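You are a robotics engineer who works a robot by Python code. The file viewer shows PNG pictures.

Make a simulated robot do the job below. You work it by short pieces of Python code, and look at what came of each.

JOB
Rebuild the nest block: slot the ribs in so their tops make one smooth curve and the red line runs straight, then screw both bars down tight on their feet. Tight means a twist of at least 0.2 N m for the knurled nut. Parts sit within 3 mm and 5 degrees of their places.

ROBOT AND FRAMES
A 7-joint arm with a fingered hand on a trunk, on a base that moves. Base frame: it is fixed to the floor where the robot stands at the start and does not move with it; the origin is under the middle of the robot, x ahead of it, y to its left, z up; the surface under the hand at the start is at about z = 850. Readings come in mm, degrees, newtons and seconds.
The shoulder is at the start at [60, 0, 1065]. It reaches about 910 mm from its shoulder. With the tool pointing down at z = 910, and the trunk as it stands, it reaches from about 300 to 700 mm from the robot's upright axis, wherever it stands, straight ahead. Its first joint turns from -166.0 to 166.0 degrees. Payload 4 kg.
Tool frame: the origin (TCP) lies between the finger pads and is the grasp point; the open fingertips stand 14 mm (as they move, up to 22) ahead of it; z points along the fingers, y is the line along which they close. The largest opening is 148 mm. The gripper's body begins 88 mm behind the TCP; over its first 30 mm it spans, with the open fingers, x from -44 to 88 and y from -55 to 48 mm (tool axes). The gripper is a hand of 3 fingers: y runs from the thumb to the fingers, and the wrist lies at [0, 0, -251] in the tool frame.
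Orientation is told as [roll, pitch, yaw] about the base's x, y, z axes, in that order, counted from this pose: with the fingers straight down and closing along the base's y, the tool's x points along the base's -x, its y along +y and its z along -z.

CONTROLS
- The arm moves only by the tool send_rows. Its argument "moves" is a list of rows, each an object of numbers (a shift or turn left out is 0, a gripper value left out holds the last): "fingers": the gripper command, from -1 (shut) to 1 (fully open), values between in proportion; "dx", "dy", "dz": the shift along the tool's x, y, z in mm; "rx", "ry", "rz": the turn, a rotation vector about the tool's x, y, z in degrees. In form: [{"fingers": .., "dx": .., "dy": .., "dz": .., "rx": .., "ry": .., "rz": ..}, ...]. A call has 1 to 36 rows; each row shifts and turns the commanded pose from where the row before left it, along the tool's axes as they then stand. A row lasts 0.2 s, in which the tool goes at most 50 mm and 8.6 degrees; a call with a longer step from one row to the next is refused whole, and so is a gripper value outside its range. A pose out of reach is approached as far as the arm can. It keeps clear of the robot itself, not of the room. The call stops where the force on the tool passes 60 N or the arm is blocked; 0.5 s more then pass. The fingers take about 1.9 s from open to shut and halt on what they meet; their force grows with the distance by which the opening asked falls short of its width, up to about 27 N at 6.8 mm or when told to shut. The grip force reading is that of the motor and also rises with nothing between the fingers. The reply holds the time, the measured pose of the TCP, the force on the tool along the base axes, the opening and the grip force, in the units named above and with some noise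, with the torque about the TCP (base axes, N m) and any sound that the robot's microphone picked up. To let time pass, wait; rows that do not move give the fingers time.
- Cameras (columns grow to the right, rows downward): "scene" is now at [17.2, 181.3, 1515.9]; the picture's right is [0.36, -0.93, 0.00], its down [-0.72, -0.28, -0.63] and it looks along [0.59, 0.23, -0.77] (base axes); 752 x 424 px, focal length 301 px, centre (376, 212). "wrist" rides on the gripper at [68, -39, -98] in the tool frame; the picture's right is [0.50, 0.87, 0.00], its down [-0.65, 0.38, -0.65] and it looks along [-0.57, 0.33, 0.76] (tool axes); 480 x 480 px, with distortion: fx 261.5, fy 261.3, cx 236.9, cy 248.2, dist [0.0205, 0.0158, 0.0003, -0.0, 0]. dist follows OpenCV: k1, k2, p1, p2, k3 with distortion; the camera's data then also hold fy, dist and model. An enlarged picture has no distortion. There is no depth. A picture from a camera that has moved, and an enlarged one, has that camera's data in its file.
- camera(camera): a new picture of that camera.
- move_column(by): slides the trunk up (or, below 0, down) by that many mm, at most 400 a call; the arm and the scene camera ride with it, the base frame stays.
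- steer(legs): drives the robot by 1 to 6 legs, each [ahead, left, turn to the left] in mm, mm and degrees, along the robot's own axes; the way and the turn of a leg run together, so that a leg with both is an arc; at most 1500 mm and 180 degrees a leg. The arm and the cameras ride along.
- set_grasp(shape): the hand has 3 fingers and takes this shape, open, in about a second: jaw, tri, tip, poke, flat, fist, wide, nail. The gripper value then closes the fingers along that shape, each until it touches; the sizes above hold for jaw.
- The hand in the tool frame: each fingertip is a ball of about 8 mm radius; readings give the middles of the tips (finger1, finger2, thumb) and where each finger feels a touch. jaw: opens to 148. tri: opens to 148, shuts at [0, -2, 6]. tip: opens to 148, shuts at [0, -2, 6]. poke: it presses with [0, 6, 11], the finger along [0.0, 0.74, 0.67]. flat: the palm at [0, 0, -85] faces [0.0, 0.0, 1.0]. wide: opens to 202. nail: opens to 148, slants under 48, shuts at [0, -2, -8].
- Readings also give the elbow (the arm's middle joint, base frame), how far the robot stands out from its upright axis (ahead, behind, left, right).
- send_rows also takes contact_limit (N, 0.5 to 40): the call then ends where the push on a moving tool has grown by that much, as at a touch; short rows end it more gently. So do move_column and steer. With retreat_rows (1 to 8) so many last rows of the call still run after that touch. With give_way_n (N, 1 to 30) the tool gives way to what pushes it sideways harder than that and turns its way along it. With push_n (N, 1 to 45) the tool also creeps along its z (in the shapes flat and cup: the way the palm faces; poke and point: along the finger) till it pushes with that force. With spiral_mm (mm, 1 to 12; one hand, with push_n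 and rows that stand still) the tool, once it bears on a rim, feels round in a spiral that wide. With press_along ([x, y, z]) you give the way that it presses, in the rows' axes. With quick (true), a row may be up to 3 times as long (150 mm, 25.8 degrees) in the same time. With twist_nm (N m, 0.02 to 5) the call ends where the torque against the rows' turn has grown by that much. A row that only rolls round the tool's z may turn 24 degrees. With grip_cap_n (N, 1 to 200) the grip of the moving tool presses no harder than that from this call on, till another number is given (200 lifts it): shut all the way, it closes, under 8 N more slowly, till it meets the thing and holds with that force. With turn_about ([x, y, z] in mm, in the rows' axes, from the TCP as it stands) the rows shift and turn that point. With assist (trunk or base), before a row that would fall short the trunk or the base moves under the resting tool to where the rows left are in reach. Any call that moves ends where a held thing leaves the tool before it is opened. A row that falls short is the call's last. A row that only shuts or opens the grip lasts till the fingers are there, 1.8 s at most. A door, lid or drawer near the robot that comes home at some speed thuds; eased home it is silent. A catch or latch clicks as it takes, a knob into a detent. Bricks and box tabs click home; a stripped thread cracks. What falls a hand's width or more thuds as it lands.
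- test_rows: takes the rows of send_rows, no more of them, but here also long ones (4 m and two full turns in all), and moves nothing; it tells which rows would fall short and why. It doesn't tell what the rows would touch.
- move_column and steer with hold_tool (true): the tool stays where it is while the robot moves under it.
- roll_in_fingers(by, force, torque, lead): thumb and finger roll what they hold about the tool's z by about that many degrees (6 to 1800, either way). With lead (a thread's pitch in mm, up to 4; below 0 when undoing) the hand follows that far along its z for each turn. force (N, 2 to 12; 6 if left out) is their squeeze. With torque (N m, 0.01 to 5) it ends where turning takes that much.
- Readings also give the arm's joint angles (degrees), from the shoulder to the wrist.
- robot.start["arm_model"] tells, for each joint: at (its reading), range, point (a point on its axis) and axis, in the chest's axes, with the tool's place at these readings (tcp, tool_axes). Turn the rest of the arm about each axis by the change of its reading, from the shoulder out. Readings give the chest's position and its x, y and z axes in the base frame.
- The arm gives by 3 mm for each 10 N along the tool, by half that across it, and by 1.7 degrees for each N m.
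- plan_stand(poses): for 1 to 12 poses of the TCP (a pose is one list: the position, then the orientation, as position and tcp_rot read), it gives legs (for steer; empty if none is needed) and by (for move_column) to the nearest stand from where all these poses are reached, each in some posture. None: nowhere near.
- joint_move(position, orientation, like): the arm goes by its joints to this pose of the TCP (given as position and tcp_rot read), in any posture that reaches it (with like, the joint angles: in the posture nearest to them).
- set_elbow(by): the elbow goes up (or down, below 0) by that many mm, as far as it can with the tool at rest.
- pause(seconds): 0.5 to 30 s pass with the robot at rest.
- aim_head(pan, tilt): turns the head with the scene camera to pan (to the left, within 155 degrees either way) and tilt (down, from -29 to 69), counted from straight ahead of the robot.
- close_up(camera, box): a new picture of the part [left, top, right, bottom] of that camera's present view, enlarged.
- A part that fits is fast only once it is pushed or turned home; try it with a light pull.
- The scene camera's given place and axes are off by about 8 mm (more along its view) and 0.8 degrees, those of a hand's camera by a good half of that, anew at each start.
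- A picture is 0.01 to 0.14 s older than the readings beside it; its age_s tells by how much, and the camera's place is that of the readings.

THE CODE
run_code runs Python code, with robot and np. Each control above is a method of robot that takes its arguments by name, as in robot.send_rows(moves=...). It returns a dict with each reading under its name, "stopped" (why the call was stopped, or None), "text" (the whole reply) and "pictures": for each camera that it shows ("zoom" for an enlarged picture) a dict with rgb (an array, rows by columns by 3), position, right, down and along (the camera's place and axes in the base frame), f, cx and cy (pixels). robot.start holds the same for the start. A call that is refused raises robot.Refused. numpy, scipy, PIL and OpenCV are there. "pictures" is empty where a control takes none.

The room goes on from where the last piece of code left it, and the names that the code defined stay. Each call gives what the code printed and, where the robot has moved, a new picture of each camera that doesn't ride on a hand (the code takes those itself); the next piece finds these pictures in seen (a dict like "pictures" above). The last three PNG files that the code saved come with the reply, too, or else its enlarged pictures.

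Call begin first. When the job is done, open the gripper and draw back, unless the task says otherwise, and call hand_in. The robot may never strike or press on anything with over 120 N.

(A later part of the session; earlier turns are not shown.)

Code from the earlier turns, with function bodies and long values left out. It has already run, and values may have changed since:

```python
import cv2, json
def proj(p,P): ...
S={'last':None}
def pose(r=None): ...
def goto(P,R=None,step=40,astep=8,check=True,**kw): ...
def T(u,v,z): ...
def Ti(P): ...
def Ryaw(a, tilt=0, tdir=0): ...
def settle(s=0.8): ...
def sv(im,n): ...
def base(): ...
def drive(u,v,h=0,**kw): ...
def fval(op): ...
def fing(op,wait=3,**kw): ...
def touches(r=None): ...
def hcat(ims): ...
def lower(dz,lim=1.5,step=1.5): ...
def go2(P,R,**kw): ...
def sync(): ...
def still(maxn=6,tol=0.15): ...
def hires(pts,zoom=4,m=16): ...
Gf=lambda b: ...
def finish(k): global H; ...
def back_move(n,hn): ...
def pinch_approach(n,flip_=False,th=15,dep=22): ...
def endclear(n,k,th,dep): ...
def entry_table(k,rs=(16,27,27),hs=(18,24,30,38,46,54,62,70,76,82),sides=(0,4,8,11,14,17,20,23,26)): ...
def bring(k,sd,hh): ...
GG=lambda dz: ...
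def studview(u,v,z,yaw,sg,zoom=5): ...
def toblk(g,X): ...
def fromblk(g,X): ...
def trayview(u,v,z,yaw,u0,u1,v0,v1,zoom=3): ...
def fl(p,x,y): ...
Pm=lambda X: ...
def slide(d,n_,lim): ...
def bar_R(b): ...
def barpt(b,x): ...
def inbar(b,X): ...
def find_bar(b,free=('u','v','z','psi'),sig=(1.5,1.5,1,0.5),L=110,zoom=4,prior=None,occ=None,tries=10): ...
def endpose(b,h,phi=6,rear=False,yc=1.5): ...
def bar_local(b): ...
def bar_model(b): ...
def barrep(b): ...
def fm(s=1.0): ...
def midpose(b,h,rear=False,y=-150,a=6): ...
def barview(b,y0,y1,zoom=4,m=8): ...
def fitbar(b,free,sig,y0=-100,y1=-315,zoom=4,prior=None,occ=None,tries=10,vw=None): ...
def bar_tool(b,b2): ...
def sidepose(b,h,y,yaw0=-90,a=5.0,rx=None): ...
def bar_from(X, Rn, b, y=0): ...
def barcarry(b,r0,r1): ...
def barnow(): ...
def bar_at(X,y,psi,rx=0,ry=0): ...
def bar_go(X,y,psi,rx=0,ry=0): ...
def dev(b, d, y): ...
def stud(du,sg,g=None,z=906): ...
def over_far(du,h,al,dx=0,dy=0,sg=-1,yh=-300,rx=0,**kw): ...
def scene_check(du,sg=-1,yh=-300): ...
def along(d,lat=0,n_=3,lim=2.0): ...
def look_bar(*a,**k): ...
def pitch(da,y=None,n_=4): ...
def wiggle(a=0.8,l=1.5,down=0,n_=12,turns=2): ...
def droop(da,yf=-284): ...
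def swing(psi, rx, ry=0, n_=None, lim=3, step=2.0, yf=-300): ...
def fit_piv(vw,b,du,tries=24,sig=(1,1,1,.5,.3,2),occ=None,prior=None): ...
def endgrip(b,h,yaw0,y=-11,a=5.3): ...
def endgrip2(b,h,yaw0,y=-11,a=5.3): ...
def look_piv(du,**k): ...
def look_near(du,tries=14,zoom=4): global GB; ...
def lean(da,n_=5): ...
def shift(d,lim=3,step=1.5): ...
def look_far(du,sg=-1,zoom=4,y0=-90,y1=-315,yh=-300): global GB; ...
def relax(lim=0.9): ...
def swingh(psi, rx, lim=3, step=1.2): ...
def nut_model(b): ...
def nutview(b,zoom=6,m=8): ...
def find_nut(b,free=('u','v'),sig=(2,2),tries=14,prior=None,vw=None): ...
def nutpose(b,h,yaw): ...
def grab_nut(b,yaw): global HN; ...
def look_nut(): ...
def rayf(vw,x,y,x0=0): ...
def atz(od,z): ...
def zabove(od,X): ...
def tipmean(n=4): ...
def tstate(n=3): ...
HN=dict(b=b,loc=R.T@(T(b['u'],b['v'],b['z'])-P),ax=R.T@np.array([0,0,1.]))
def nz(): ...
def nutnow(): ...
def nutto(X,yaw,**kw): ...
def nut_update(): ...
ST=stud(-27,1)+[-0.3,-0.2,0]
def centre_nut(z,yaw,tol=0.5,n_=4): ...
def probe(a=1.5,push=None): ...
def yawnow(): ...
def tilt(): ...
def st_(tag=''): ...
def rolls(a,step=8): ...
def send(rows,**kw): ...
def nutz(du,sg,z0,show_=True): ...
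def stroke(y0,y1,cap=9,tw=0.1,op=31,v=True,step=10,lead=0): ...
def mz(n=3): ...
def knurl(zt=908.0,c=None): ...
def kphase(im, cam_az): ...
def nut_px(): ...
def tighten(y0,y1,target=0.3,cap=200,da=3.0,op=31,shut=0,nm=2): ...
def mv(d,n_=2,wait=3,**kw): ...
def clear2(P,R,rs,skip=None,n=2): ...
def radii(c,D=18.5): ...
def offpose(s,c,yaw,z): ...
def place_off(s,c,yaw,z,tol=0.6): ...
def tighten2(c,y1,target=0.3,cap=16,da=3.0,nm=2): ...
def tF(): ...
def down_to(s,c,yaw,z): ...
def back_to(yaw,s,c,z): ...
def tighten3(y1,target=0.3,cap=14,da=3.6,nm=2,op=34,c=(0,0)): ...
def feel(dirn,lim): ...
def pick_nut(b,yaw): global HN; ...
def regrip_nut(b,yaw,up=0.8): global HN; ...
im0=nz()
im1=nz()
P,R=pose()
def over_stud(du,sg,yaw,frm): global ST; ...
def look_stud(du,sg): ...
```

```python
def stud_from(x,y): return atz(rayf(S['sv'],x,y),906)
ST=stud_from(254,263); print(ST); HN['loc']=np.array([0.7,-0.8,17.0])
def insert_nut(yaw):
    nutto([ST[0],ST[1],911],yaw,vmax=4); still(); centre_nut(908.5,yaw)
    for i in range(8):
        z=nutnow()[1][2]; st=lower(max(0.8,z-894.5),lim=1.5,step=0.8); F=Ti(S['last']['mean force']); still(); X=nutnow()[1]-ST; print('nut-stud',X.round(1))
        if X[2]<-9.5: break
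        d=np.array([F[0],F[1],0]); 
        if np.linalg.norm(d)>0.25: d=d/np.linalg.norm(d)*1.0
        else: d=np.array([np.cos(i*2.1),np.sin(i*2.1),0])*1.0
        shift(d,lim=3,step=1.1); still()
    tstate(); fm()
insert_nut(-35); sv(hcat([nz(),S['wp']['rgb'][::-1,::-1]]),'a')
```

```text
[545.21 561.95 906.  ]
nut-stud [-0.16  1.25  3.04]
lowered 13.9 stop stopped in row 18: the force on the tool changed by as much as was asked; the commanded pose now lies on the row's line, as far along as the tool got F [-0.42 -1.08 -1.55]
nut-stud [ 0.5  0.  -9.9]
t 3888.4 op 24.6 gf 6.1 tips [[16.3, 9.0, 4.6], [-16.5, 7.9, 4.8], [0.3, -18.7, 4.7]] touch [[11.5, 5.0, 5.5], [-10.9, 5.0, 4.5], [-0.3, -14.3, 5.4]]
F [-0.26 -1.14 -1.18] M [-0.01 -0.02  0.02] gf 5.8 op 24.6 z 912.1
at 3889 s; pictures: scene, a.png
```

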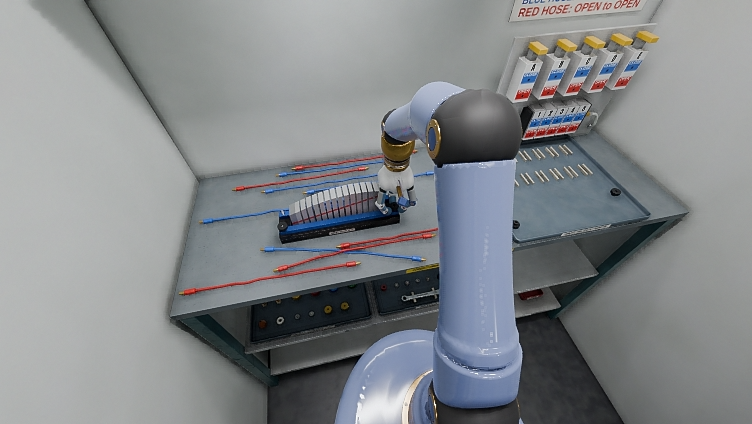

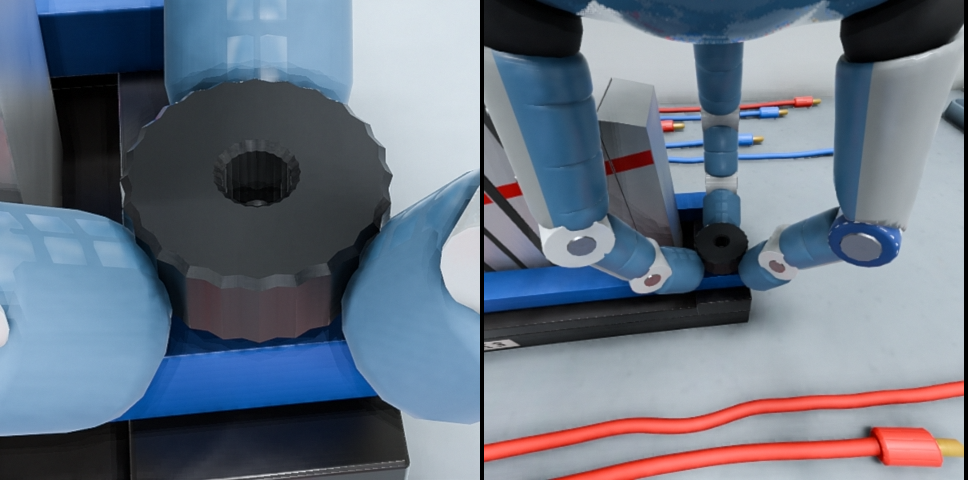

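```python
mv((-0.2,-0.8,-0.8),1)
send(rolls(yawnow()+51,4)+[{}]*2,twist_nm=0.15); sync(); st_('turned'); send([{'fingers':fval(32)}]+[{}]*3); still(); st_('open'); print(touches()); im0=nz()
def stroke(y0,y1,cap=8,tw=0.1,op=32,v=True,step=10,lead=0,dz=0):
    r=send(rolls(yawnow()-y0,15)+[{}]); F0=Ti(r['force']); tb=[t is not None for t in r.get('touch',[None]*3)]
    if np.linalg.norm(F0)>4 or r['stopped']: st_('BACK'); print(touches()); raise RuntimeError('touch on the way back')
    r=send([{'fingers':fval(10)}]+[{}]*2,grip_cap_n=cap); F1=Ti(r.get('mean force',r['force'])); gf=r['gripper_force']; M1=r['torque'][2]
    rows=[dict(x) for x in rolls(yawnow()-y1,step)]; rows[0]['dz']=lead+dz
    r=send(rows+[{}],twist_nm=tw); stp=r['stopped']; F2=Ti(r.get('mean force',r['force'])); Mz=r['torque'][2]; y=yawnow(); Pp=Ti(r['position'])
    if v: print('gf',gf,'Fc',F1.round(1),M1,'Fe',F2.round(1),'Mz',Mz,'yaw %.0f'%y,'P',Pp.round(1),'op',r['opening'],tb if any(tb) else '',stp or '')
    send([{'fingers':fval(op)}]+([{'dz':-dz}] if dz and not stp else []))
    return dict(F1=F1,F2=F2,Mz=Mz,stop=stp,yaw=y,P=Pp)
for i in range(12):
    o=stroke(-20,-52,lead=0.07,dz=0.8 if i<4 else 0)
    if o['stop']: break
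nutz(-27,-1,895); sv(hcat([im0,nz(),S['wp']['rgb'][::-1,::-1]]),'a')
```

```text
(-0.2, -0.8, -0.8) yaw -35.0 P [546.8 562.1 912.7] F [-0.2 -1.  -0.9] Mz -0.02 op 25.4 gf 5.8 
    [ 0.12 -0.06] [-16.5, 7.9, 4.8] [[540.9, 572.8, 907.3], [558.1, 559.6, 908.1], [538.8, 551.0, 907.2]]
turned yaw -51.1 P [547.8 563.2 911.9] F [ 0.9 -0.2  0.5] Mz 0.04 op 25.4 gf 6.2 
open yaw -51.1 P [547.8 563.2 911.8] F [-0.2 -0.4 -0.1] Mz -0.03 op 31.1 gf 0.0 
[None, None, None]
gf 6.0 Fc [-0.8 -0.4  0.2] 0.0 Fe [ 0.4 -0.2  0.8] Mz 0.01 yaw -52 P [546.4 562.3 912. ] op 18.6  
gf 7.7 Fc [-0.2 -0.3  0.2] 0.02 Fe [ 0.6 -0.6 -0.5] Mz 0.03 yaw -52 P [546.6 562.3 910.3] op 24.9  
gf 5.6 Fc [ 0.1 -0.1  0.1] 0.04 Fe [-0.5 -0.6  1.9] Mz 0.02 yaw -52 P [546.3 561.5 910.3] op 18.6  
gf 7.6 Fc [ 0.  -0.4 -0.1] 0.01 Fe [-0.4 -0.7  0.5] Mz -0.01 yaw -52 P [546.3 561.  909.9] op 24.5  
gf 8.1 Fc [-0.2 -0.3  0.1] 0.0 Fe [ 1.1 -2.   1. ] Mz 0.04 yaw -52 P [547.  561.6 912.3] op 23.5  
gf 8.3 Fc [-0.2 -0.2  0.2] 0.01 Fe [-0.4 -2.1 -0.2] Mz 0.03 yaw -52 P [547.1 561.3 912.2] op 23.5  
gf 7.9 Fc [-0.  -0.6  0. ] 0.0 Fe [-0.8 -1.9 -0.4] Mz 0.01 yaw -52 P [546.8 562.2 910.1] op 26.2  
gf 6.0 Fc [ 0.1 -0.2 -0. ] 0.0 Fe [ 2.9 -1.1  0.5] Mz 0.04 yaw -52 P [546.  562.8 910.1] op 23.7  
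gf 5.7 Fc [-0.4 -0.4  0.3] -0.01 Fe [ 0.  -0.7  0.2] Mz 0.05 yaw -52 P [546.9 563.1 910.3] op 26.3  
gf 8.5 Fc [-0.2 -1.3  0.1] 0.03 Fe [-0.7 -0.7  0.4] Mz 0.05 yaw -52 P [546.  563.3 910.2] op 18.3  
gf 6.2 Fc [ 0.5 -0.1  0.1] 0.03 Fe [0.3 0.1 0. ] Mz 0.06 yaw -52 P [547.1 562.1 910.5] op 23.4  
gf 7.9 Fc [ 0.1 -0.1 -0.1] 0.02 Fe [-0.9 -0.7  0.8] Mz 0.04 yaw -52 P [547.  561.4 909.5] op 24.7  
nut fit [544.3 561.4 913.1] n 55 on the stud axis: bottom z 895.52 side 1.58
at 3953 s; pictures: scene, a.png
```

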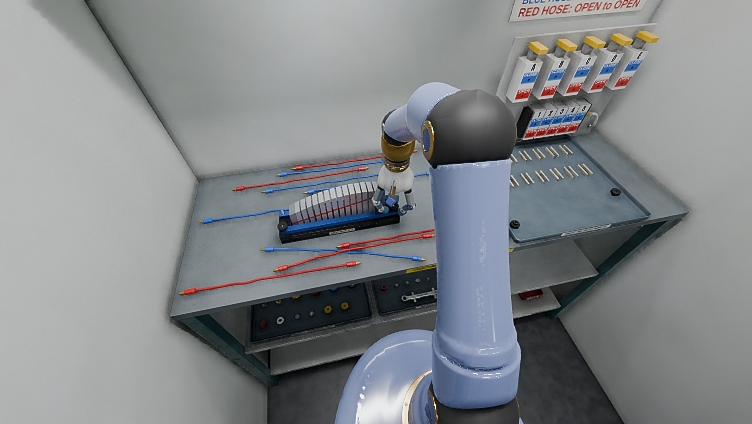

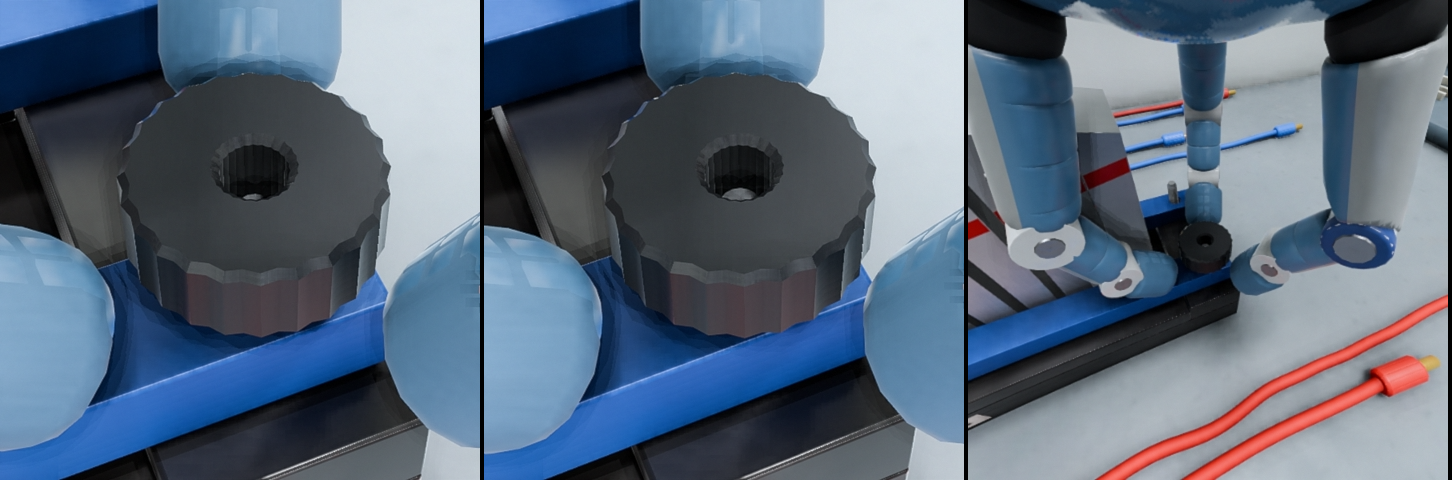

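```python
mv((-0.5,-0.4,0),1); im0=nz()
for i in range(26):
    o=stroke(-20,-52,lead=0.02)
    if o['stop']: break
nutz(-27,-1,893); st_(); sv(hcat([im0,nz(),S['wp']['rgb'][::-1,::-1]]),'a')
```

```text
(-0.5, -0.4, 0) yaw -52.1 P [545.7 561.9 911.3] F [-0.5 -0.2 -0.4] Mz 0.01 op 33.0 gf 0.1 
    [0.13 0.04] [-20.1, 12.1, 5.1] [None, None, None]
gf 7.6 Fc [-0.1 -0.3 -0.2] -0.02 Fe [ 0.8 -0.7  0.4] Mz 0.03 yaw -52 P [546.1 562.7 910.3] op 24.6  
gf 5.7 Fc [ 0.3 -0.3 -0.1] 0.03 Fe [ 1.6 -0.5  0. ] Mz 0.01 yaw -52 P [545.2 562.  910.5] op 26.9  
gf 5.3 Fc [0.1 0.1 0.4] 0.02 Fe [-0.4 -0.6  0.7] Mz 0.0 yaw -52 P [545.9 562.3 911.1] op 24.6  
gf 8.6 Fc [-0.   0.1  0.3] 0.02 Fe [ 0.3  0.3 -1. ] Mz 0.03 yaw -52 P [546.1 562.7 910.3] op 24.6  
gf 8.6 Fc [0.5 0.4 0.3] -0.04 Fe [-0.2  0.1 -1.2] Mz 0.0 yaw -52 P [546.6 562.4 909.7] op 24.5  
gf 5.5 Fc [-0.2  0.1  0.2] -0.04 Fe [-1.   0.5 -0.4] Mz 0.05 yaw -52 P [546.7 562.9 910. ] op 25.6  
gf 7.9 Fc [ 0.1 -0.2  0.1] -0.02 Fe [ 0.2 -0.9  0. ] Mz 0.02 yaw -52 P [545.5 562.6 910.3] op 19.6  
gf 8.8 Fc [0.1 0.2 0.2] -0.02 Fe [ 0.1 -0.9 -1.1] Mz 0.05 yaw -52 P [545.5 562.7 910.2] op 22.4  
gf 7.9 Fc [-0.2 -0.4  0.2] 0.0 Fe [ 2.3 -1.6 -0.8] Mz 0.05 yaw -52 P [546.8 562.6 910.5] op 24.9  
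gf 8.3 Fc [0.  0.1 0. ] 0.01 Fe [-0.9  1.9 -0.3] Mz 0.03 yaw -52 P [545.2 562.2 910.3] op 22.9  
gf 5.7 Fc [-0.  -0.3 -0.2] 0.0 Fe [ 0.4 -0.9 -0.6] Mz 0.0 yaw -52 P [546.  561.6 911. ] op 20.8  
gf 5.1 Fc [-0.1  0.1 -0.1] 0.0 Fe [-2.3 -0.4  0.5] Mz 0.14 yaw -51 P [543.1 561.7 909.4] op 19.3  stopped in row 5: the torque grew by the amount asked; the commanded pose is now the measured one
nut fit [544.4 562.  911. ] n 61 on the stud axis: bottom z 893.13 side 0.93
 yaw -51.4 P [544.4 561.9 910.4] F [-0.1  0.7  0.5] Mz 0.0 op 32.6 gf 0.0
at 4013 s; pictures: scene, a.png
```

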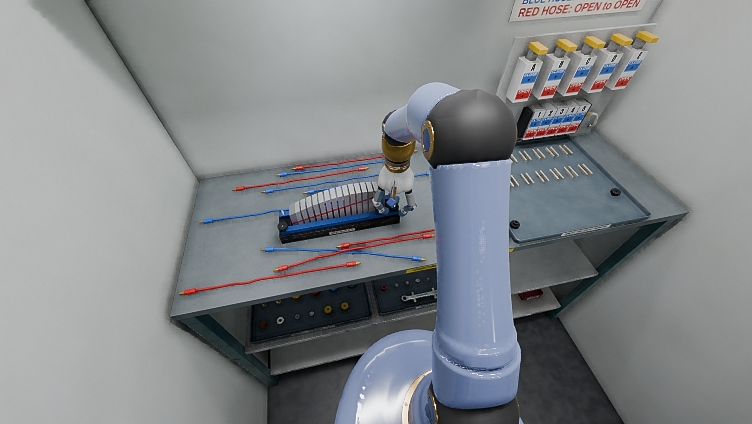

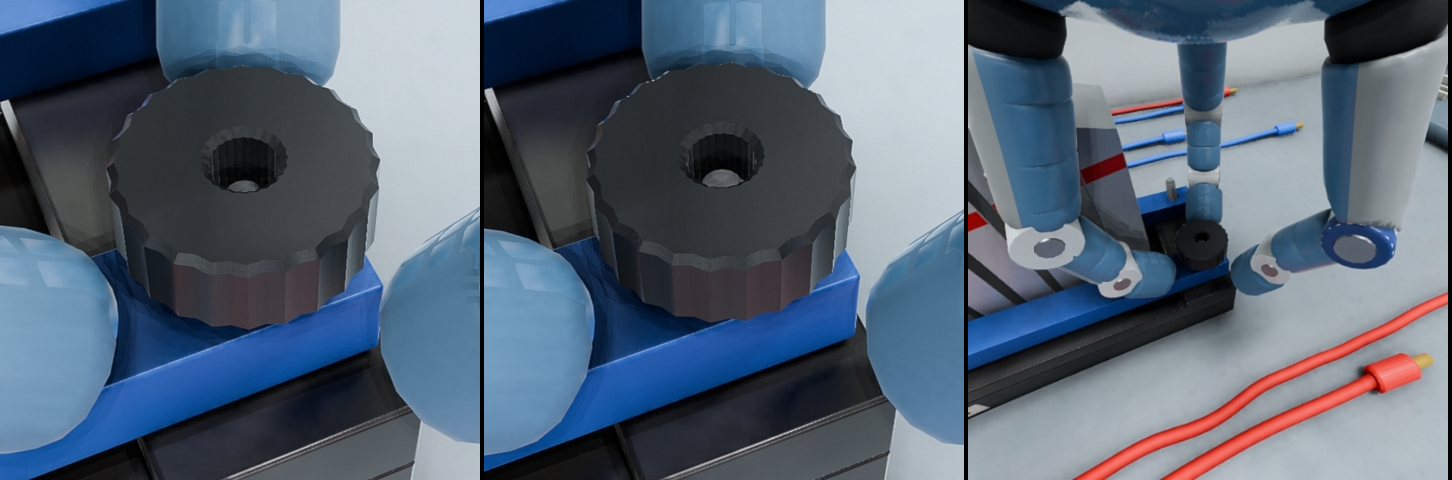

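```python
goto(T(546.0,562.3,911.0),Ryaw(-50),step=1.5,contact_limit=3); still(); st_(); print(touches()); im0=nz()
def stroke(y0,y1,cap=8,tw=0.1,op=32,v=True,step=10,lead=0,dz=0):
    r=send(rolls(yawnow()-y0,15)+[{}]); F0=Ti(r['force']); tb=touches()
    if np.linalg.norm(F0)>4 or r['stopped']: st_('BACK'); print(touches()); raise RuntimeError('touch on the way back')
    r=send([{'fingers':fval(10)}]+[{}]*2,grip_cap_n=cap); F1=Ti(r.get('mean force',r['force'])); gf=r['gripper_force']; M1=r['torque'][2]
    rows=[dict(x) for x in rolls(yawnow()-y1,step)]; rows[0]['dz']=lead+dz
    r=send(rows+[{}],twist_nm=tw); stp=r['stopped']; F2=Ti(r.get('mean force',r['force'])); Mz=r['torque'][2]; y=yawnow(); Pp=Ti(r['position'])
    if v: print('gf',gf,'Fc',F1.round(1),M1,'Fe',F2.round(1),'Mz',Mz,'yaw %.0f'%y,'P',Pp.round(1),tb if any(tb) else '',(stp[:18],touches()) if stp else '')
    send([{'fingers':fval(op)}]+([{'dz':-dz}] if dz and not stp else []))
    return dict(F1=F1,F2=F2,Mz=Mz,stop=stp,yaw=y,P=Pp)
for i in range(26):
    o=stroke(-20,-51,lead=0.0)
    if o['stop']: break
nutz(-27,-1,893); st_(); sv(hcat([im0,nz(),S['wp']['rgb'][::-1,::-1]]),'a')
```

```text
yaw -50.1 P [545.3 562.9 911. ] F [ 0.2 -0.4 -0. ] Mz 0.01 op 32.4 gf 0.0 
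[None, None, None]
gf 8.1 Fc [-0.1 -0.5  0. ] -0.03 Fe [ 0.3  0.1 -0.1] Mz 0.01 yaw -51 P [545.7 563.1 911.2]  
gf 5.7 Fc [-0.  -0.3  0.1] 0.04 Fe [1.7 0.2 0.6] Mz 0.01 yaw -51 P [546.  563.2 911. ]  
gf 8.1 Fc [ 0.1 -0.3  0. ] 0.03 Fe [ 0.2 -0.4 -2.3] Mz 0.03 yaw -51 P [546.2 562.9 910.4]  
gf 7.7 Fc [0.3 0.7 0.1] 0.01 Fe [-2.4 -0.1  1.1] Mz 0.14 yaw -43 P [544.  561.5 909.6]  ('stopped in row 4: ', [[537.8, 575.7, 896.5], [556.3, 556.5, 903.7], [535.3, 553.3, 904.9]])
nut fit [544.8 562.3 911.2] n 66 on the stud axis: bottom z 893.68 side 0.42
 yaw -43.0 P [544.2 562.2 910.9] F [-4.9 -1.3  0.9] Mz 0.13 op 31.7 gf 0.1
at 4039 s; pictures: scene, a.png
```

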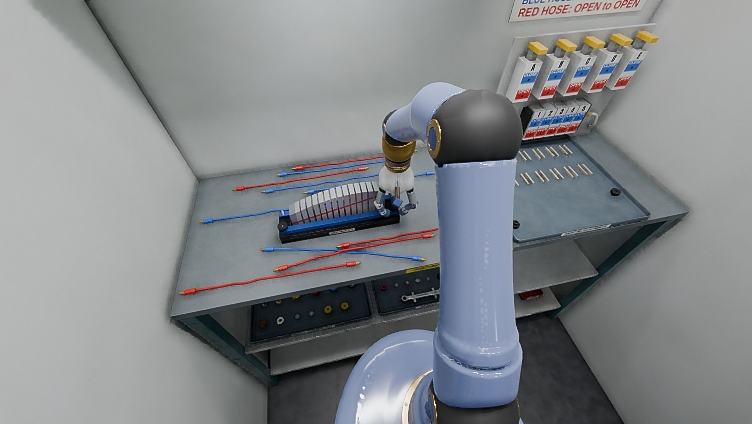

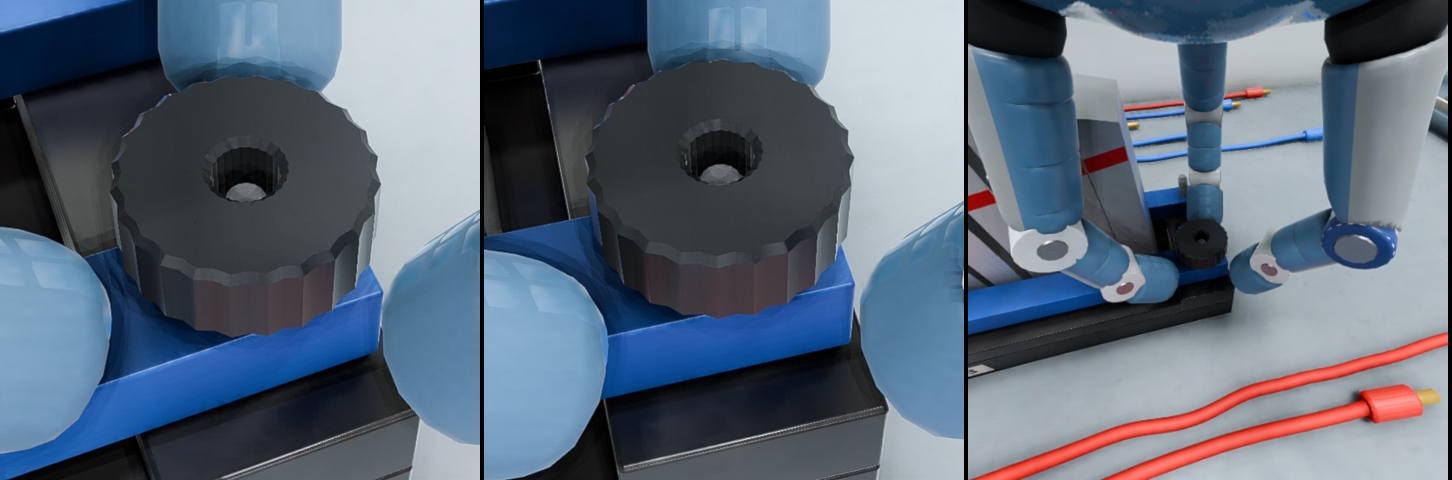

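```python
mv((0,0,2),1); goto(T(546.0,562.3,912.0),Ryaw(-45),step=1.5); still(); st_(); print(touches()); im0=nz()
for i in range(26):
    o=stroke(-20,-51,lead=0.0)
    if o['stop']: break
nutz(-27,-1,893); st_(); sv(hcat([im0,nz(),S['wp']['rgb'][::-1,::-1]]),'a')
```

```text
(0, 0, 2) yaw -43.4 P [544.9 561.8 912.4] F [-0.   0.2  0.1] Mz 0.03 op 30.7 gf 0.1 
    [-0.2   0.17] [-21.5, 11.7, 5.4] [None, None, None]
 yaw -44.8 P [545.8 563.  912.7] F [-0.4  0.2 -0.1] Mz -0.03 op 30.6 gf 0.1 
[None, None, None]
gf 7.7 Fc [-0.3 -0.9  0.9] 0.02 Fe [-0.9 -0.9  0.5] Mz 0.02 yaw -51 P [547.  561.8 912.4]  
gf 5.6 Fc [-0.4 -0.5  0.3] 0.0 Fe [-0.6 -0.3 -0.3] Mz 0.02 yaw -51 P [547.  561.5 910.1]  
gf 5.3 Fc [ 0.3 -0.3  0.1] 0.03 Fe [-0.5  0.7 -0.4] Mz 0.07 yaw -51 P [546.3 562.  910.7]  
gf 5.4 Fc [-0.2 -0.3  0.4] 0.03 Fe [-0.8  0.1 -0.1] Mz 0.03 yaw -51 P [546.5 561.2 911.6]  
gf 7.6 Fc [-0.  -0.4  0.1] 0.04 Fe [-2.  -0.3 -0.7] Mz 0.07 yaw -51 P [546.5 562.1 912.6]  
gf 5.9 Fc [-0.8 -0.7  0.2] 0.02 Fe [-0.7  0.1 -0.4] Mz 0.05 yaw -51 P [547.1 560.9 911.5]  
gf 5.7 Fc [-0.4 -0.1  0.1] 0.01 Fe [ 0.7 -0.6  1.1] Mz 0.1 yaw -51 P [546.9 562.8 911.7]  
gf 5.3 Fc [0.  0.  0.1] 0.08 Fe [-0.5  1.4 -0.3] Mz 0.05 yaw -51 P [547.8 562.5 911.4]  
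gf 6.1 Fc [-0.5  0.   0.1] -0.01 Fe [ 0.2  0.7 -0.1] Mz 0.05 yaw -51 P [546.7 562.2 911.2]  
gf 5.4 Fc [-0.6 -0.   0.1] 0.03 Fe [-0.5 -0.5 -0.1] Mz 0.07 yaw -51 P [546.3 562.1 910.1]  
gf 5.9 Fc [-0.1 -0.4  0. ] 0.01 Fe [-0.1 -0.6  0. ] Mz 0.09 yaw -51 P [545.7 563.2 911.3]  
gf 8.5 Fc [-0.  -0.1  0.1] -0.02 Fe [ 1.2 -0.3 -0.2] Mz 0.02 yaw -51 P [546.2 561.1 911.5]  
gf 6.1 Fc [-0.1 -0.1 -0.1] -0.01 Fe [-1. -2.  0.] Mz 0.09 yaw -51 P [547.1 562.8 910.3]  
gf 5.9 Fc [-0.1 -0.2  0.4] 0.04 Fe [-1.7 -0.2 -0.3] Mz 0.09 yaw -51 P [546.8 563.2 910. ]  
gf 7.5 Fc [-0.3  0.   0. ] 0.03 Fe [-1.1  0.8 -0.2] Mz 0.07 yaw -51 P [546.3 562.5 910.3]  
gf 7.8 Fc [ 0.3 -0.3 -0.1] 0.01 Fe [-0.8  0.   0.5] Mz 0.07 yaw -51 P [546.7 562.1 910.6]  
gf 7.8 Fc [0.  0.  0.1] -0.01 Fe [ 1.  -0.1 -0.1] Mz 0.07 yaw -51 P [546.9 562.8 910.5]  
gf 5.4 Fc [-0.3 -0.1  0.1] 0.01 Fe [-1.1 -0.4  0. ] Mz 0.03 yaw -51 P [546.7 562.4 911.8]  
gf 5.8 Fc [-0.5 -0.3  0.2] 0.0 Fe [0.2 0.3 0.8] Mz 0.08 yaw -51 P [547.5 561.5 912.2]  
gf 7.8 Fc [-0.1 -0.   0.1] 0.0 Fe [-0.8  0.4 -0.5] Mz 0.13 yaw -51 P [546.1 562.2 910.9]  
gf 5.9 Fc [-0.3 -0.2  0. ] -0.01 Fe [-0.4 -0.1  0.6] Mz 0.11 yaw -51 P [546.7 561.7 911.4]  
gf 5.6 Fc [-0.3  0.2  0.2] 0.02 Fe [-1.1 -0.3 -0.6] Mz 0.07 yaw -51 P [547. 562. 911.]  
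gf 5.7 Fc [-0.  -0.4 -0. ] 0.0 Fe [ 1.5  0.1 -0.8] Mz 0.1 yaw -50 P [545.7 562.  911.5]  ('stopped in row 5: ', [[542.8, 574.1, 906.3], [556.7, 557.0, 906.8], [535.1, 555.3, 906.8]])
nut fit [544.4 562.  909.9] n 52 on the stud axis: bottom z 891.99 side 0.91
 yaw -50.8 P [546.8 562.3 911.6] F [ 0.  -0.1  0. ] Mz -0.02 op 32.6 gf 0.0
at 4157 s; pictures: scene, a.png
```

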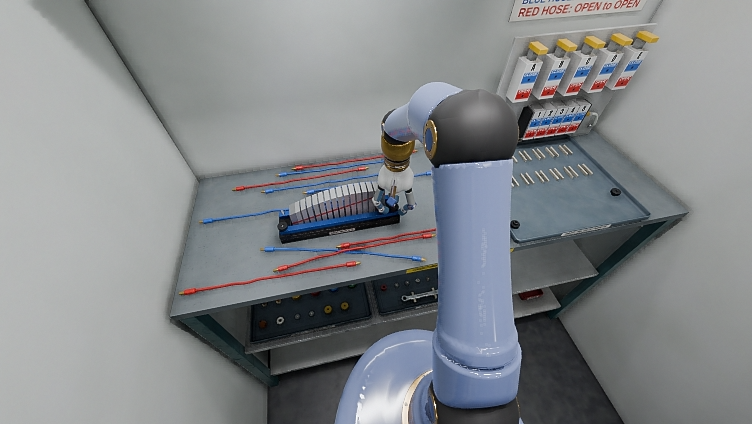

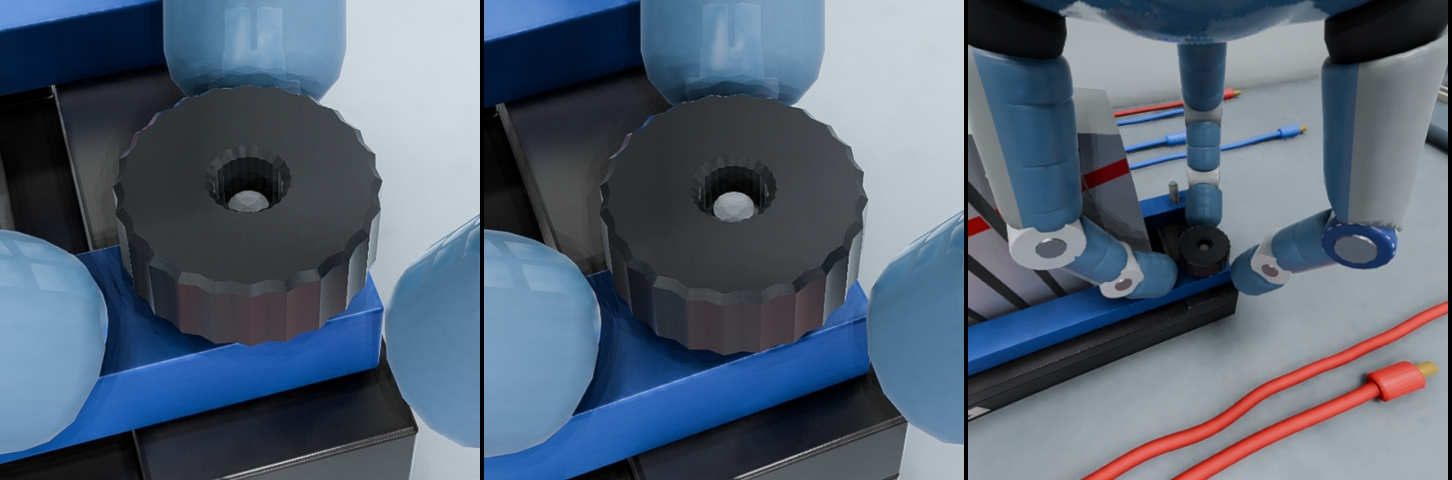

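```python
goto(T(545.8,562.2,910.0),Ryaw(-45),step=1.5,contact_limit=3); still(); st_(); print(touches()); im0=nz()
def stroke2(y0,y1,cap=12,tw=0.2,op=34,step=4):
    r=send(rolls(yawnow()-y0,15)+[{}]); F0=Ti(r['force']); tb=touches()
    if np.linalg.norm(F0)>4 or r['stopped']: st_('BACK'); print(touches()); raise RuntimeError('touch on the way back')
    r=send([{'fingers':-1}]+[{}]*2,grip_cap_n=6); t0=np.array(r['fingertips'])
    r=send(rolls(5,2.5)); r=send([{}]*4,grip_cap_n=cap); gf=r['gripper_force']; M1=r['torque'][2]; a=nz()[240:330]
    r=send(rolls(yawnow()-y1,step)+[{}],twist_nm=max(0.05,tw-max(M1,0))); stp=r['stopped']; M2=r['torque'][2]; d=np.abs(np.array(r['fingertips'])-t0).max()
    if d<4.5: M,F=mz(2)
    else: M,F=np.nan,Ti(r['force'])
    b=nz()[240:330]; y=yawnow(); Pp=Ti(r['position'])
    print('gf',gf,'M',M1,M2,'%.3f'%M,'F',F.round(1),'yaw %.0f'%y,'P',Pp.round(1),'tipmove %.1f'%d,tb if any(tb) else '',(stp[:18],touches()) if stp else '',[l for l in r['text'].split('\n') if 'sound' in l or 'crack' in l] or '')
    send([{'fingers':fval(op)}]+[{}]); return dict(M=M,stop=stp,d=d,im=np.hstack([a,b]))
for i in range(8):
    o=stroke2(-20,-51,cap=11,tw=0.2)
    if o['stop'] or o['d']>4.5: break
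nutz(-27,-1,892); st_(); sv(hcat([im0,nz(),S['wp']['rgb'][::-1,::-1]]),'a')
```

```text
yaw -44.8 P [546.2 563.1 911.1] F [ 0.3 -0.  -0. ] Mz 0.01 op 32.6 gf 0.1 
[None, None, None]
gf 11.4 M 0.05 0.05 0.125 F [-0.3  0.1  0.3] yaw -51 P [546.2 562.8 909.9] tipmove 1.3   
gf 10.6 M 0.09 0.1 0.140 F [0.4 2.6 0.1] yaw -51 P [544.4 563.2 909.9] tipmove 2.0   
gf 10.9 M 0.09 0.15 0.100 F [-4.2  0.2 -0.1] yaw -51 P [544.8 562.3 909.2] tipmove 3.3   
gf 7.4 M 0.03 0.15 0.110 F [-0.5  0.8 -0.2] yaw -51 P [545.  562.1 910.9] tipmove 1.2   
gf 11.7 M 0.14 0.16 0.165 F [-0.1  2.7  0.5] yaw -50 P [544.8 563.7 909.6] tipmove 2.7  ('stopped in row 8: ', [[544.3, 575.3, 905.1], [557.1, 557.1, 903.9], [535.5, 554.2, 904.9]]) 
nut fit [544.9 561.9 909.6] n 61 on the stud axis: bottom z 892.38 side 0.91
 yaw -50.3 P [545.8 563.1 909.5] F [ 0.1 -0.1  0.2] Mz -0.03 op 34.5 gf 0.1
at 4202 s; pictures: scene, a.png
```

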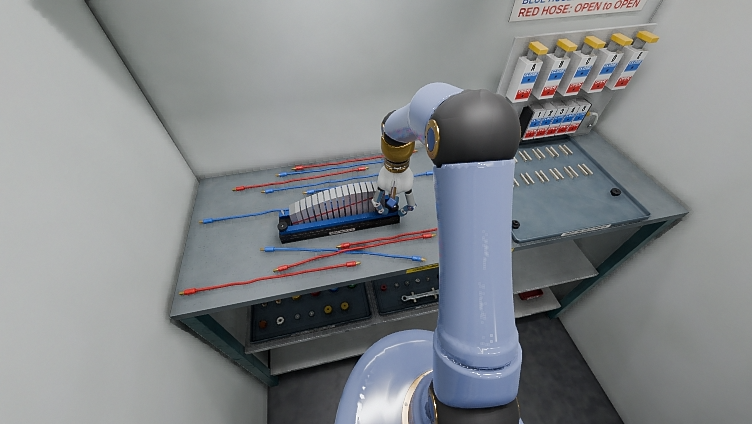

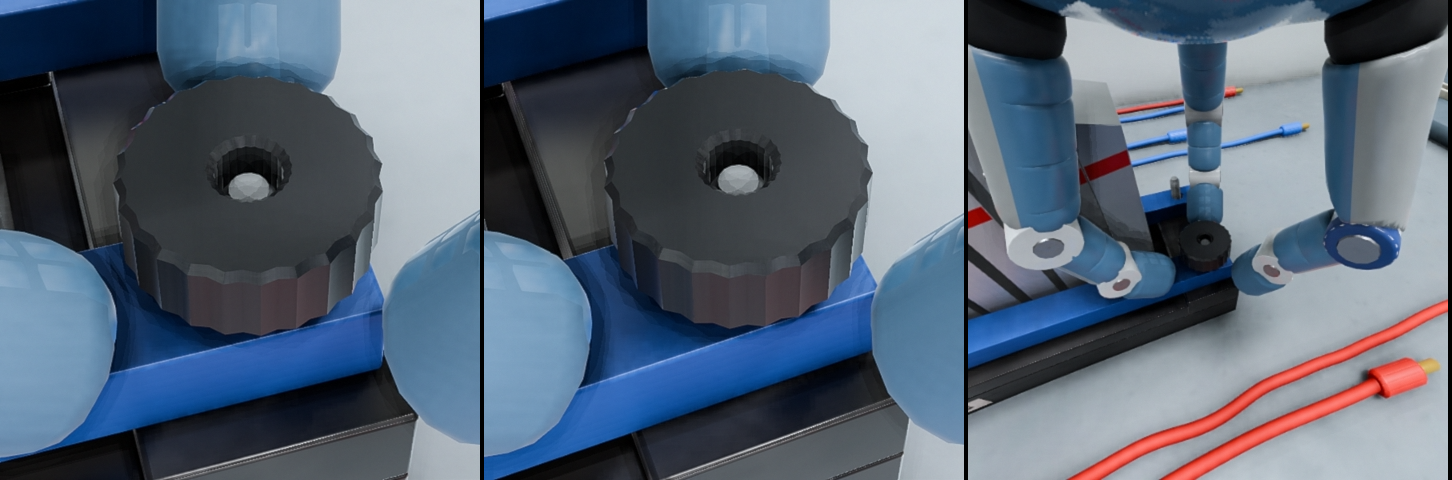

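```python
feel(1,-66); send(rolls(yawnow()+22,10)+[{}]); still(); st_(); feel(-1,-6); still(); st_()
```

```text
touch at yaw -60.2 [[553.9, 611.4, 963.2], None, None] [-0.3  0.2  0.6]
 yaw -22.0 P [544.6 563.4 908.8] F [-0.3  0.  -0.1] Mz -0.01 op 33.8 gf 0.1 
touch at yaw -12.0 [None, [589.8, 586.4, 954.9], None] [ 0.2 -1.   0.1]
 yaw -15.7 P [544.6 564.4 910.5] F [0.  0.2 0.1] Mz 0.04 op 33.0 gf 0.0
at 4214 s; pictures: scene
```

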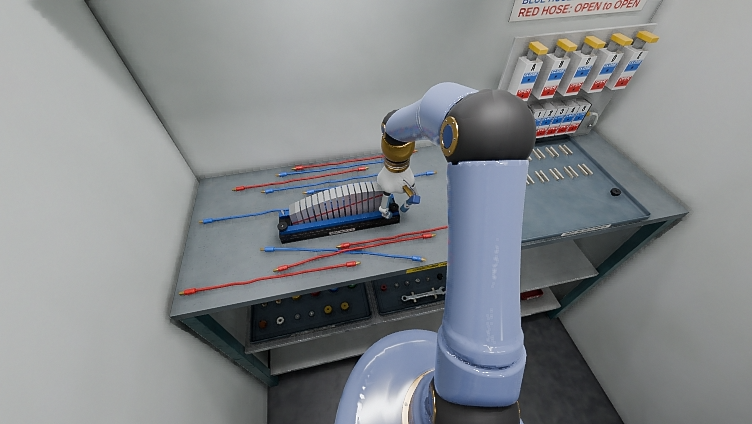

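```python
s=np.array([545.8,562.4,0]); c=np.array([0,0.]); back_to(-18,s,c,909.6); ims=[]
for i in range(8):
    o=stroke2(-17.5,-55,cap=13,tw=0.27); ims.append(o['im'])
    if o['stop'] or o['d']>4.5: break
sync(); st_(); sv(np.clip(np.vstack(ims).astype(float)*1.4,0,255).astype(np.uint8),'a')
```

```text
at [-0.7  0.5  0. ] [None, None, None]
gf 12.7 M 0.08 0.15 0.150 F [ 1.6 -1.   0.1] yaw -55 P [545.5 561.2 908.2] tipmove 2.7   
gf 12.6 M 0.03 0.13 0.170 F [-0.2  3.4  0.5] yaw -55 P [544.1 563.7 909.7] tipmove 2.7   
gf 12.9 M 0.07 0.14 0.125 F [ 2.4 -1.1  0.3] yaw -55 P [545.4 562.6 908.7] tipmove 1.8   
gf 12.9 M 0.1 0.19 nan F [1.9 4.7 0.8] yaw -55 P [546.3 565.2 909.5] tipmove 5.4   
 yaw -54.6 P [547.4 563.5 909.2] F [0.5 0.4 0.3] Mz 0.03 op 34.3 gf 0.0
at 4251 s; pictures: scene, a.png
```

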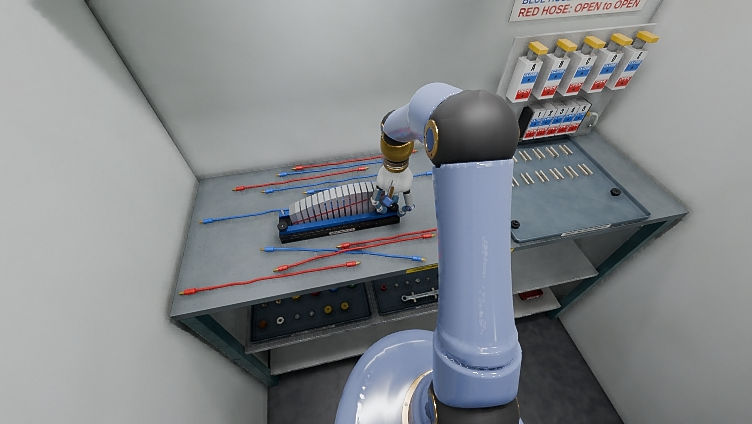

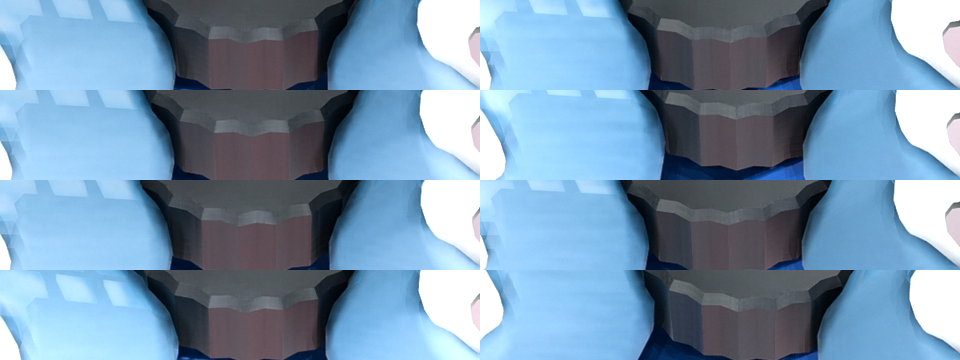

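```python
def tighten4(y1,target=0.3,cap=14,da=3.6,nm=2,op=34,pre=4):
    M0,F0=mz(2); print('free: Mz %.3f'%M0,F0.round(1),touches()); M0=0
    send([{'fingers':-1}]+[{}]*3,grip_cap_n=6); send(rolls(pre,2)); send([{}]*4,grip_cap_n=cap); M,F=mz(2); r=S['last']; t0=np.array(r['fingertips']); print('shut: M %.3f'%M,F.round(1),'gf',r['gripper_force'],r['fingertips']); strips=[nz()[240:330]]; Ms=[]; ok=True
    while yawnow()-da>y1-1:
        r=send([{'rz':da/2}]*2+[{}]); d=np.abs(np.array(r['fingertips'])-t0).max()
        if d>4.5: print('SLIP',r['fingertips']); ok=False; break
        M,F=mz(nm); q=S['last']; print('yaw %.1f'%yawnow(),'M %.2f %.3f'%(r['torque'][2],M),'F',F.round(1),'gf',q['gripper_force'],q['fingertips'],[l for l in (r['text']+q['text']).split('\n') if 'sound' in l or 'crack' in l] or ''); Ms.append(M)
        if np.abs(np.array(q['fingertips'])-t0).max()>4.5 or np.linalg.norm(F)>10: print('SLIP'); ok=False; break
        strips.append(nz()[240:330])
        if len(Ms)>1 and np.mean(Ms[-2:])>target: break
    if ok: print('hold M %.3f'%mz(6)[0],touches())
    send([{'fingers':fval(op)}]+[{}]*3); strips.append(nz()[240:330]); S['im']=np.clip(np.vstack(strips).astype(float)*1.4,0,255).astype(np.uint8); return ok,Ms
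back_to(-18,s,c,909.3); tighten4(-55,target=0.26,da=4); sv(S['im'],'a')
```

```text
at [-1.1  0.9 -0.6] [None, None, None]
free: Mz 0.025 [ 0.2 -0.2  0. ] [None, None, None]
shut: M 0.050 [-1.6  0.4  0.2] gf 13.6 [[15.5, 8.0, 5.8], [-15.7, 9.5, 6.2], [0.4, -16.6, 5.4]]
yaw -25.7 M 0.14 0.065 F [-0.4  0.2  0.1] gf 14.1 [[13.1, 12.7, 5.3], [-15.0, 10.4, 6.0], [0.4, -16.6, 5.4]] 
SLIP
at 4264 s; pictures: scene, a.png
```

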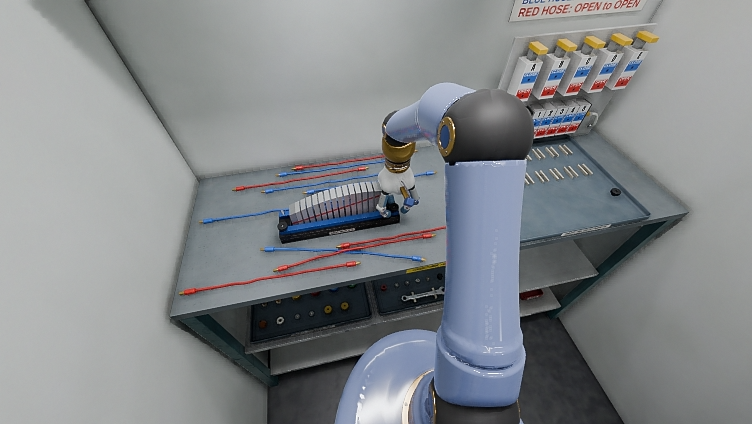

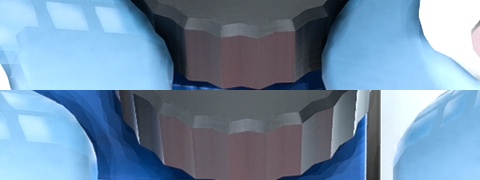

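```python
def toolF(F): P,R=pose(); return R.T@T(*F)
def tighten5(y1,target=0.3,cap=14,da=4,nm=2,op=34,pre=4,load=4.0):
    M0,F0=mz(2); print('free: Mz %.3f'%M0,F0.round(1),touches())
    send([{'fingers':-1}]+[{}]*3,grip_cap_n=6); send([{'dy':-load/2}]*2+[{}]); ta=[0.,float(load),0.]
    send(rolls(pre,2),turn_about=ta); send([{}]*4,grip_cap_n=cap); M,F=mz(2); r=S['last']; t0=np.array(r['fingertips']); print('shut: M %.3f'%M,toolF(F).round(1),'gf',r['gripper_force'],r['fingertips']); strips=[nz()[240:330]]; Ms=[]; ok=True
    while yawnow()-da>y1-1:
        r=send([{'rz':da/2}]*2+[{}],turn_about=ta); d=np.abs(np.array(r['fingertips'])-t0).max()
        if d>5.5: print('SLIP',r['fingertips']); ok=False; break
        M,F=mz(nm); q=S['last']; print('yaw %.1f'%yawnow(),'M %.2f %.3f'%(r['torque'][2],M),'Ft',toolF(F).round(1),'gf',q['gripper_force'],q['fingertips'],[l for l in (r['text']+q['text']).split('\n') if 'sound' in l or 'crack' in l] or ''); Ms.append(M)
        if np.abs(np.array(q['fingertips'])-t0).max()>5.5 or np.linalg.norm(F)>12: print('SLIP'); ok=False; break
        strips.append(nz()[240:330])
        if len(Ms)>1 and np.mean(Ms[-2:])>target: break
    if ok: print('hold M %.3f'%mz(6)[0],touches())
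    send([{'dy':load,'fingers':fval(op)}]+[{}]*4); strips.append(nz()[240:330]); S['im']=np.clip(np.vstack(strips).astype(float)*1.4,0,255).astype(np.uint8); return ok,Ms
back_to(-18,s,c,909.5); tighten5(-55,target=0.26); sv(S['im'],'a')
```

```text
at [0.2 0.2 0.6] [None, None, None]
free: Mz -0.005 [ 0.1 -0.2  0.1] [None, None, None]
shut: M -0.040 [0.3 5.4 0.2] gf 13.8 [[15.9, 10.0, 5.2], [-15.5, 9.7, 6.6], [-0.6, -16.9, 5.1]]
yaw -25.9 M 0.01 0.045 Ft [-1.4  5.2  0. ] gf 13.9 [[15.9, 10.0, 5.2], [-15.3, 10.0, 6.0], [0.1, -16.6, 4.8]] 
yaw -29.7 M 0.09 0.075 Ft [-1.2  5.6  0.1] gf 14.0 [[15.9, 10.0, 5.2], [-15.6, 10.3, 5.9], [0.4, -16.4, 4.7]] 
yaw -33.7 M 0.15 0.140 Ft [-0.7  5.4  0.1] gf 13.9 [[14.7, 10.4, 5.2], [-16.2, 10.2, 5.8], [-0.1, -16.2, 5.0]] 
yaw -37.6 M 0.25 0.205 Ft [-0.3  6.  -0.3] gf 13.8 [[14.7, 10.4, 5.2], [-16.2, 10.2, 5.8], [-0.1, -16.2, 5.0]] 
yaw -41.4 M 0.22 0.225 Ft [-0.7  5.3  0.1] gf 14.4 [[14.5, 10.8, 4.6], [-16.2, 10.2, 5.8], [-0.1, -16.9, 4.6]] 
yaw -45.5 M 0.27 0.275 Ft [ 0.9  5.8 -0.1] gf 14.1 [[16.9, 9.9, 4.3], [-15.4, 11.0, 6.1], [-0.1, -16.9, 4.6]] 
SLIP [[13.4, 12.5, 5.7], [-10.1, -9.8, -2.9], [0.2, -12.9, 3.0]]
at 4286 s; pictures: scene, a.png
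```

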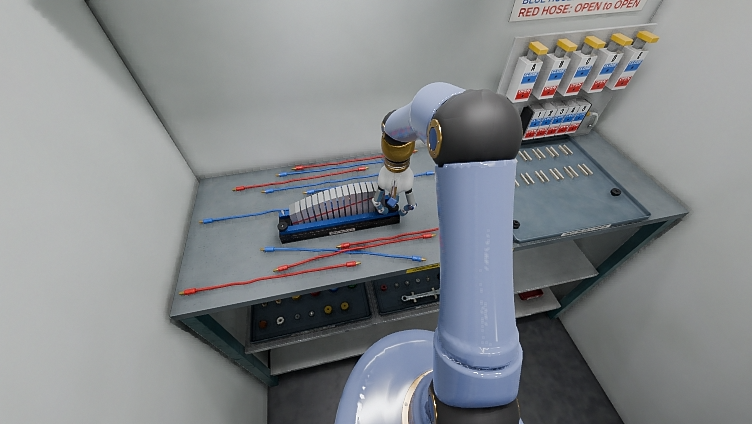

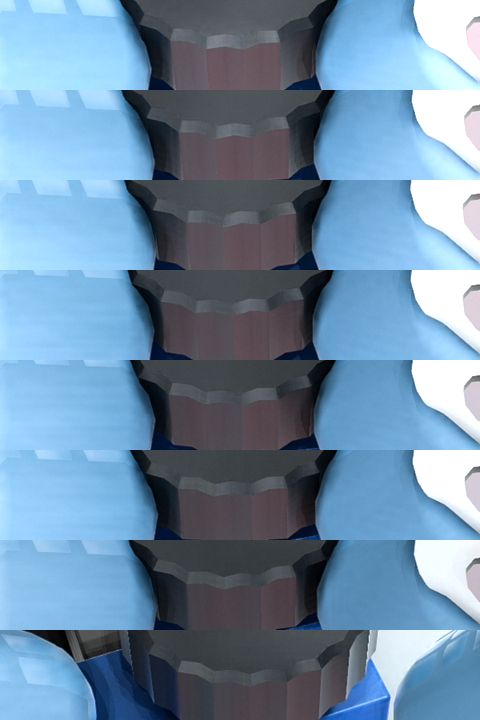

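```python
sync(); st_(); print(S['last']['fingertips'],touches())
def tighten5(y1,target=0.3,cap=14,da=4,nm=2,op=34,pre=4,load=(0,4.0),fast=0):
    M0,F0=mz(2); print('free: Mz %.3f'%M0,F0.round(1),touches()); lx,ly=map(float,load)
    send([{'fingers':-1}]+[{}]*3,grip_cap_n=6); send([{'dx':-lx/2,'dy':-ly/2}]*2+[{}]); ta=[lx,ly,0.]
    send(rolls(pre,2),turn_about=ta); send([{}]*4,grip_cap_n=cap); M,F=mz(2); r=S['last']; t0=np.array(r['fingertips']); print('shut: M %.3f'%M,toolF(F).round(1),'gf',r['gripper_force'],r['fingertips']); strips=[nz()[240:330]]; Ms=[]; ok=True
    while yawnow()-da>y1-1:
        r=send([{'rz':da/2}]*2+[{}],turn_about=ta); d=np.abs(np.array(r['fingertips'])-t0).max()
        if d>5.5: print('SLIP',r['fingertips']); ok=False; break
        M,F=mz(nm); q=S['last']; print('yaw %.1f'%yawnow(),'M %.2f %.3f'%(r['torque'][2],M),'Ft',toolF(F).round(1),'gf',q['gripper_force'],q['fingertips'],[l for l in (r['text']+q['text']).split('\n') if 'sound' in l or 'crack' in l] or ''); Ms.append(M)
        if np.abs(np.array(q['fingertips'])-t0).max()>5.5 or np.linalg.norm(F)>14: print('SLIP'); ok=False; break
        strips.append(nz()[240:330])
        if len(Ms)>1 and np.mean(Ms[-2:])>target: break
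    if ok: print('hold M %.3f'%mz(6)[0],touches())
    send([{'dx':lx,'dy':ly,'fingers':fval(op)}]+[{}]*4); strips.append(nz()[240:330]); S['im']=np.clip(np.vstack(strips).astype(float)*1.4,0,255).astype(np.uint8); return ok,Ms
back_to(-17.5,s,c,909.2); tighten5(-55,target=0.33,load=(-3,5),cap=15); sv(S['im'],'a')
```

```text
yaw -50.0 P [545.1 562.4 909.4] F [-2.1 -0.9  0.9] Mz 0.04 op 34.2 gf 0.1 
[[21.3, 13.1, 6.6], [-22.4, 13.4, 5.9], [0.5, -25.4, 6.7]] [None, None, None]
at [-0.5  0.8  0.8] [None, None, None]
free: Mz 0.000 [-0.1 -0.2 -0.1] [None, None, None]
shut: M 0.015 [-2.1  4.4 -0. ] gf 15.0 [[13.9, 9.9, 5.5], [-17.8, 10.8, 6.6], [-0.1, -14.8, 3.7]]
yaw -25.2 M 0.07 0.060 Ft [-3.5  3.6 -0.1] gf 15.1 [[13.3, 10.2, 4.9], [-18.0, 12.3, 5.9], [-0.7, -15.6, 3.0]] 
yaw -29.4 M 0.07 0.040 Ft [-4.9  5.3 -0. ] gf 14.8 [[11.6, 11.6, 5.1], [-16.7, 11.0, 5.7], [0.4, -15.9, 5.5]] 
yaw -33.2 M 0.05 0.055 Ft [-6.1  5.8 -0.2] gf 15.1 [[12.9, 11.3, 5.1], [-16.1, 12.5, 6.0], [-0.1, -16.0, 5.3]] 
yaw -37.2 M 0.11 0.115 Ft [-5.9  6.9  0. ] gf 15.2 [[13.4, 10.0, 5.2], [-16.5, 11.7, 6.4], [-0.1, -16.0, 5.3]] 
yaw -41.1 M 0.12 0.175 Ft [-4.1  7.2 -0.3] gf 14.9 [[13.4, 10.0, 5.2], [-16.5, 11.7, 6.4], [-0.1, -16.0, 5.3]] 
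yaw -45.2 M 0.15 0.175 Ft [-2.6  7.5  0.3] gf 15.2 [[13.4, 10.0, 5.2], [-17.3, 13.4, 6.1], [-0.1, -16.0, 5.3]] 
yaw -48.9 M 0.23 0.230 Ft [-1.7  6.9  0.2] gf 14.9 [[12.9, 10.6, 5.2], [-17.3, 13.4, 6.1], [-0.1, -16.0, 5.3]] 
yaw -53.2 M 0.18 0.185 Ft [-2.8  8.6  0. ] gf 15.3 [[10.7, 13.1, 4.9], [-16.3, 12.5, 5.3], [-0.1, -16.0, 5.3]] 
hold M 0.083 [[543.3, 574.8, 905.5], [557.7, 558.8, 903.7], [533.3, 556.0, 904.3]]
at 4318 s; pictures: scene, a.png
```

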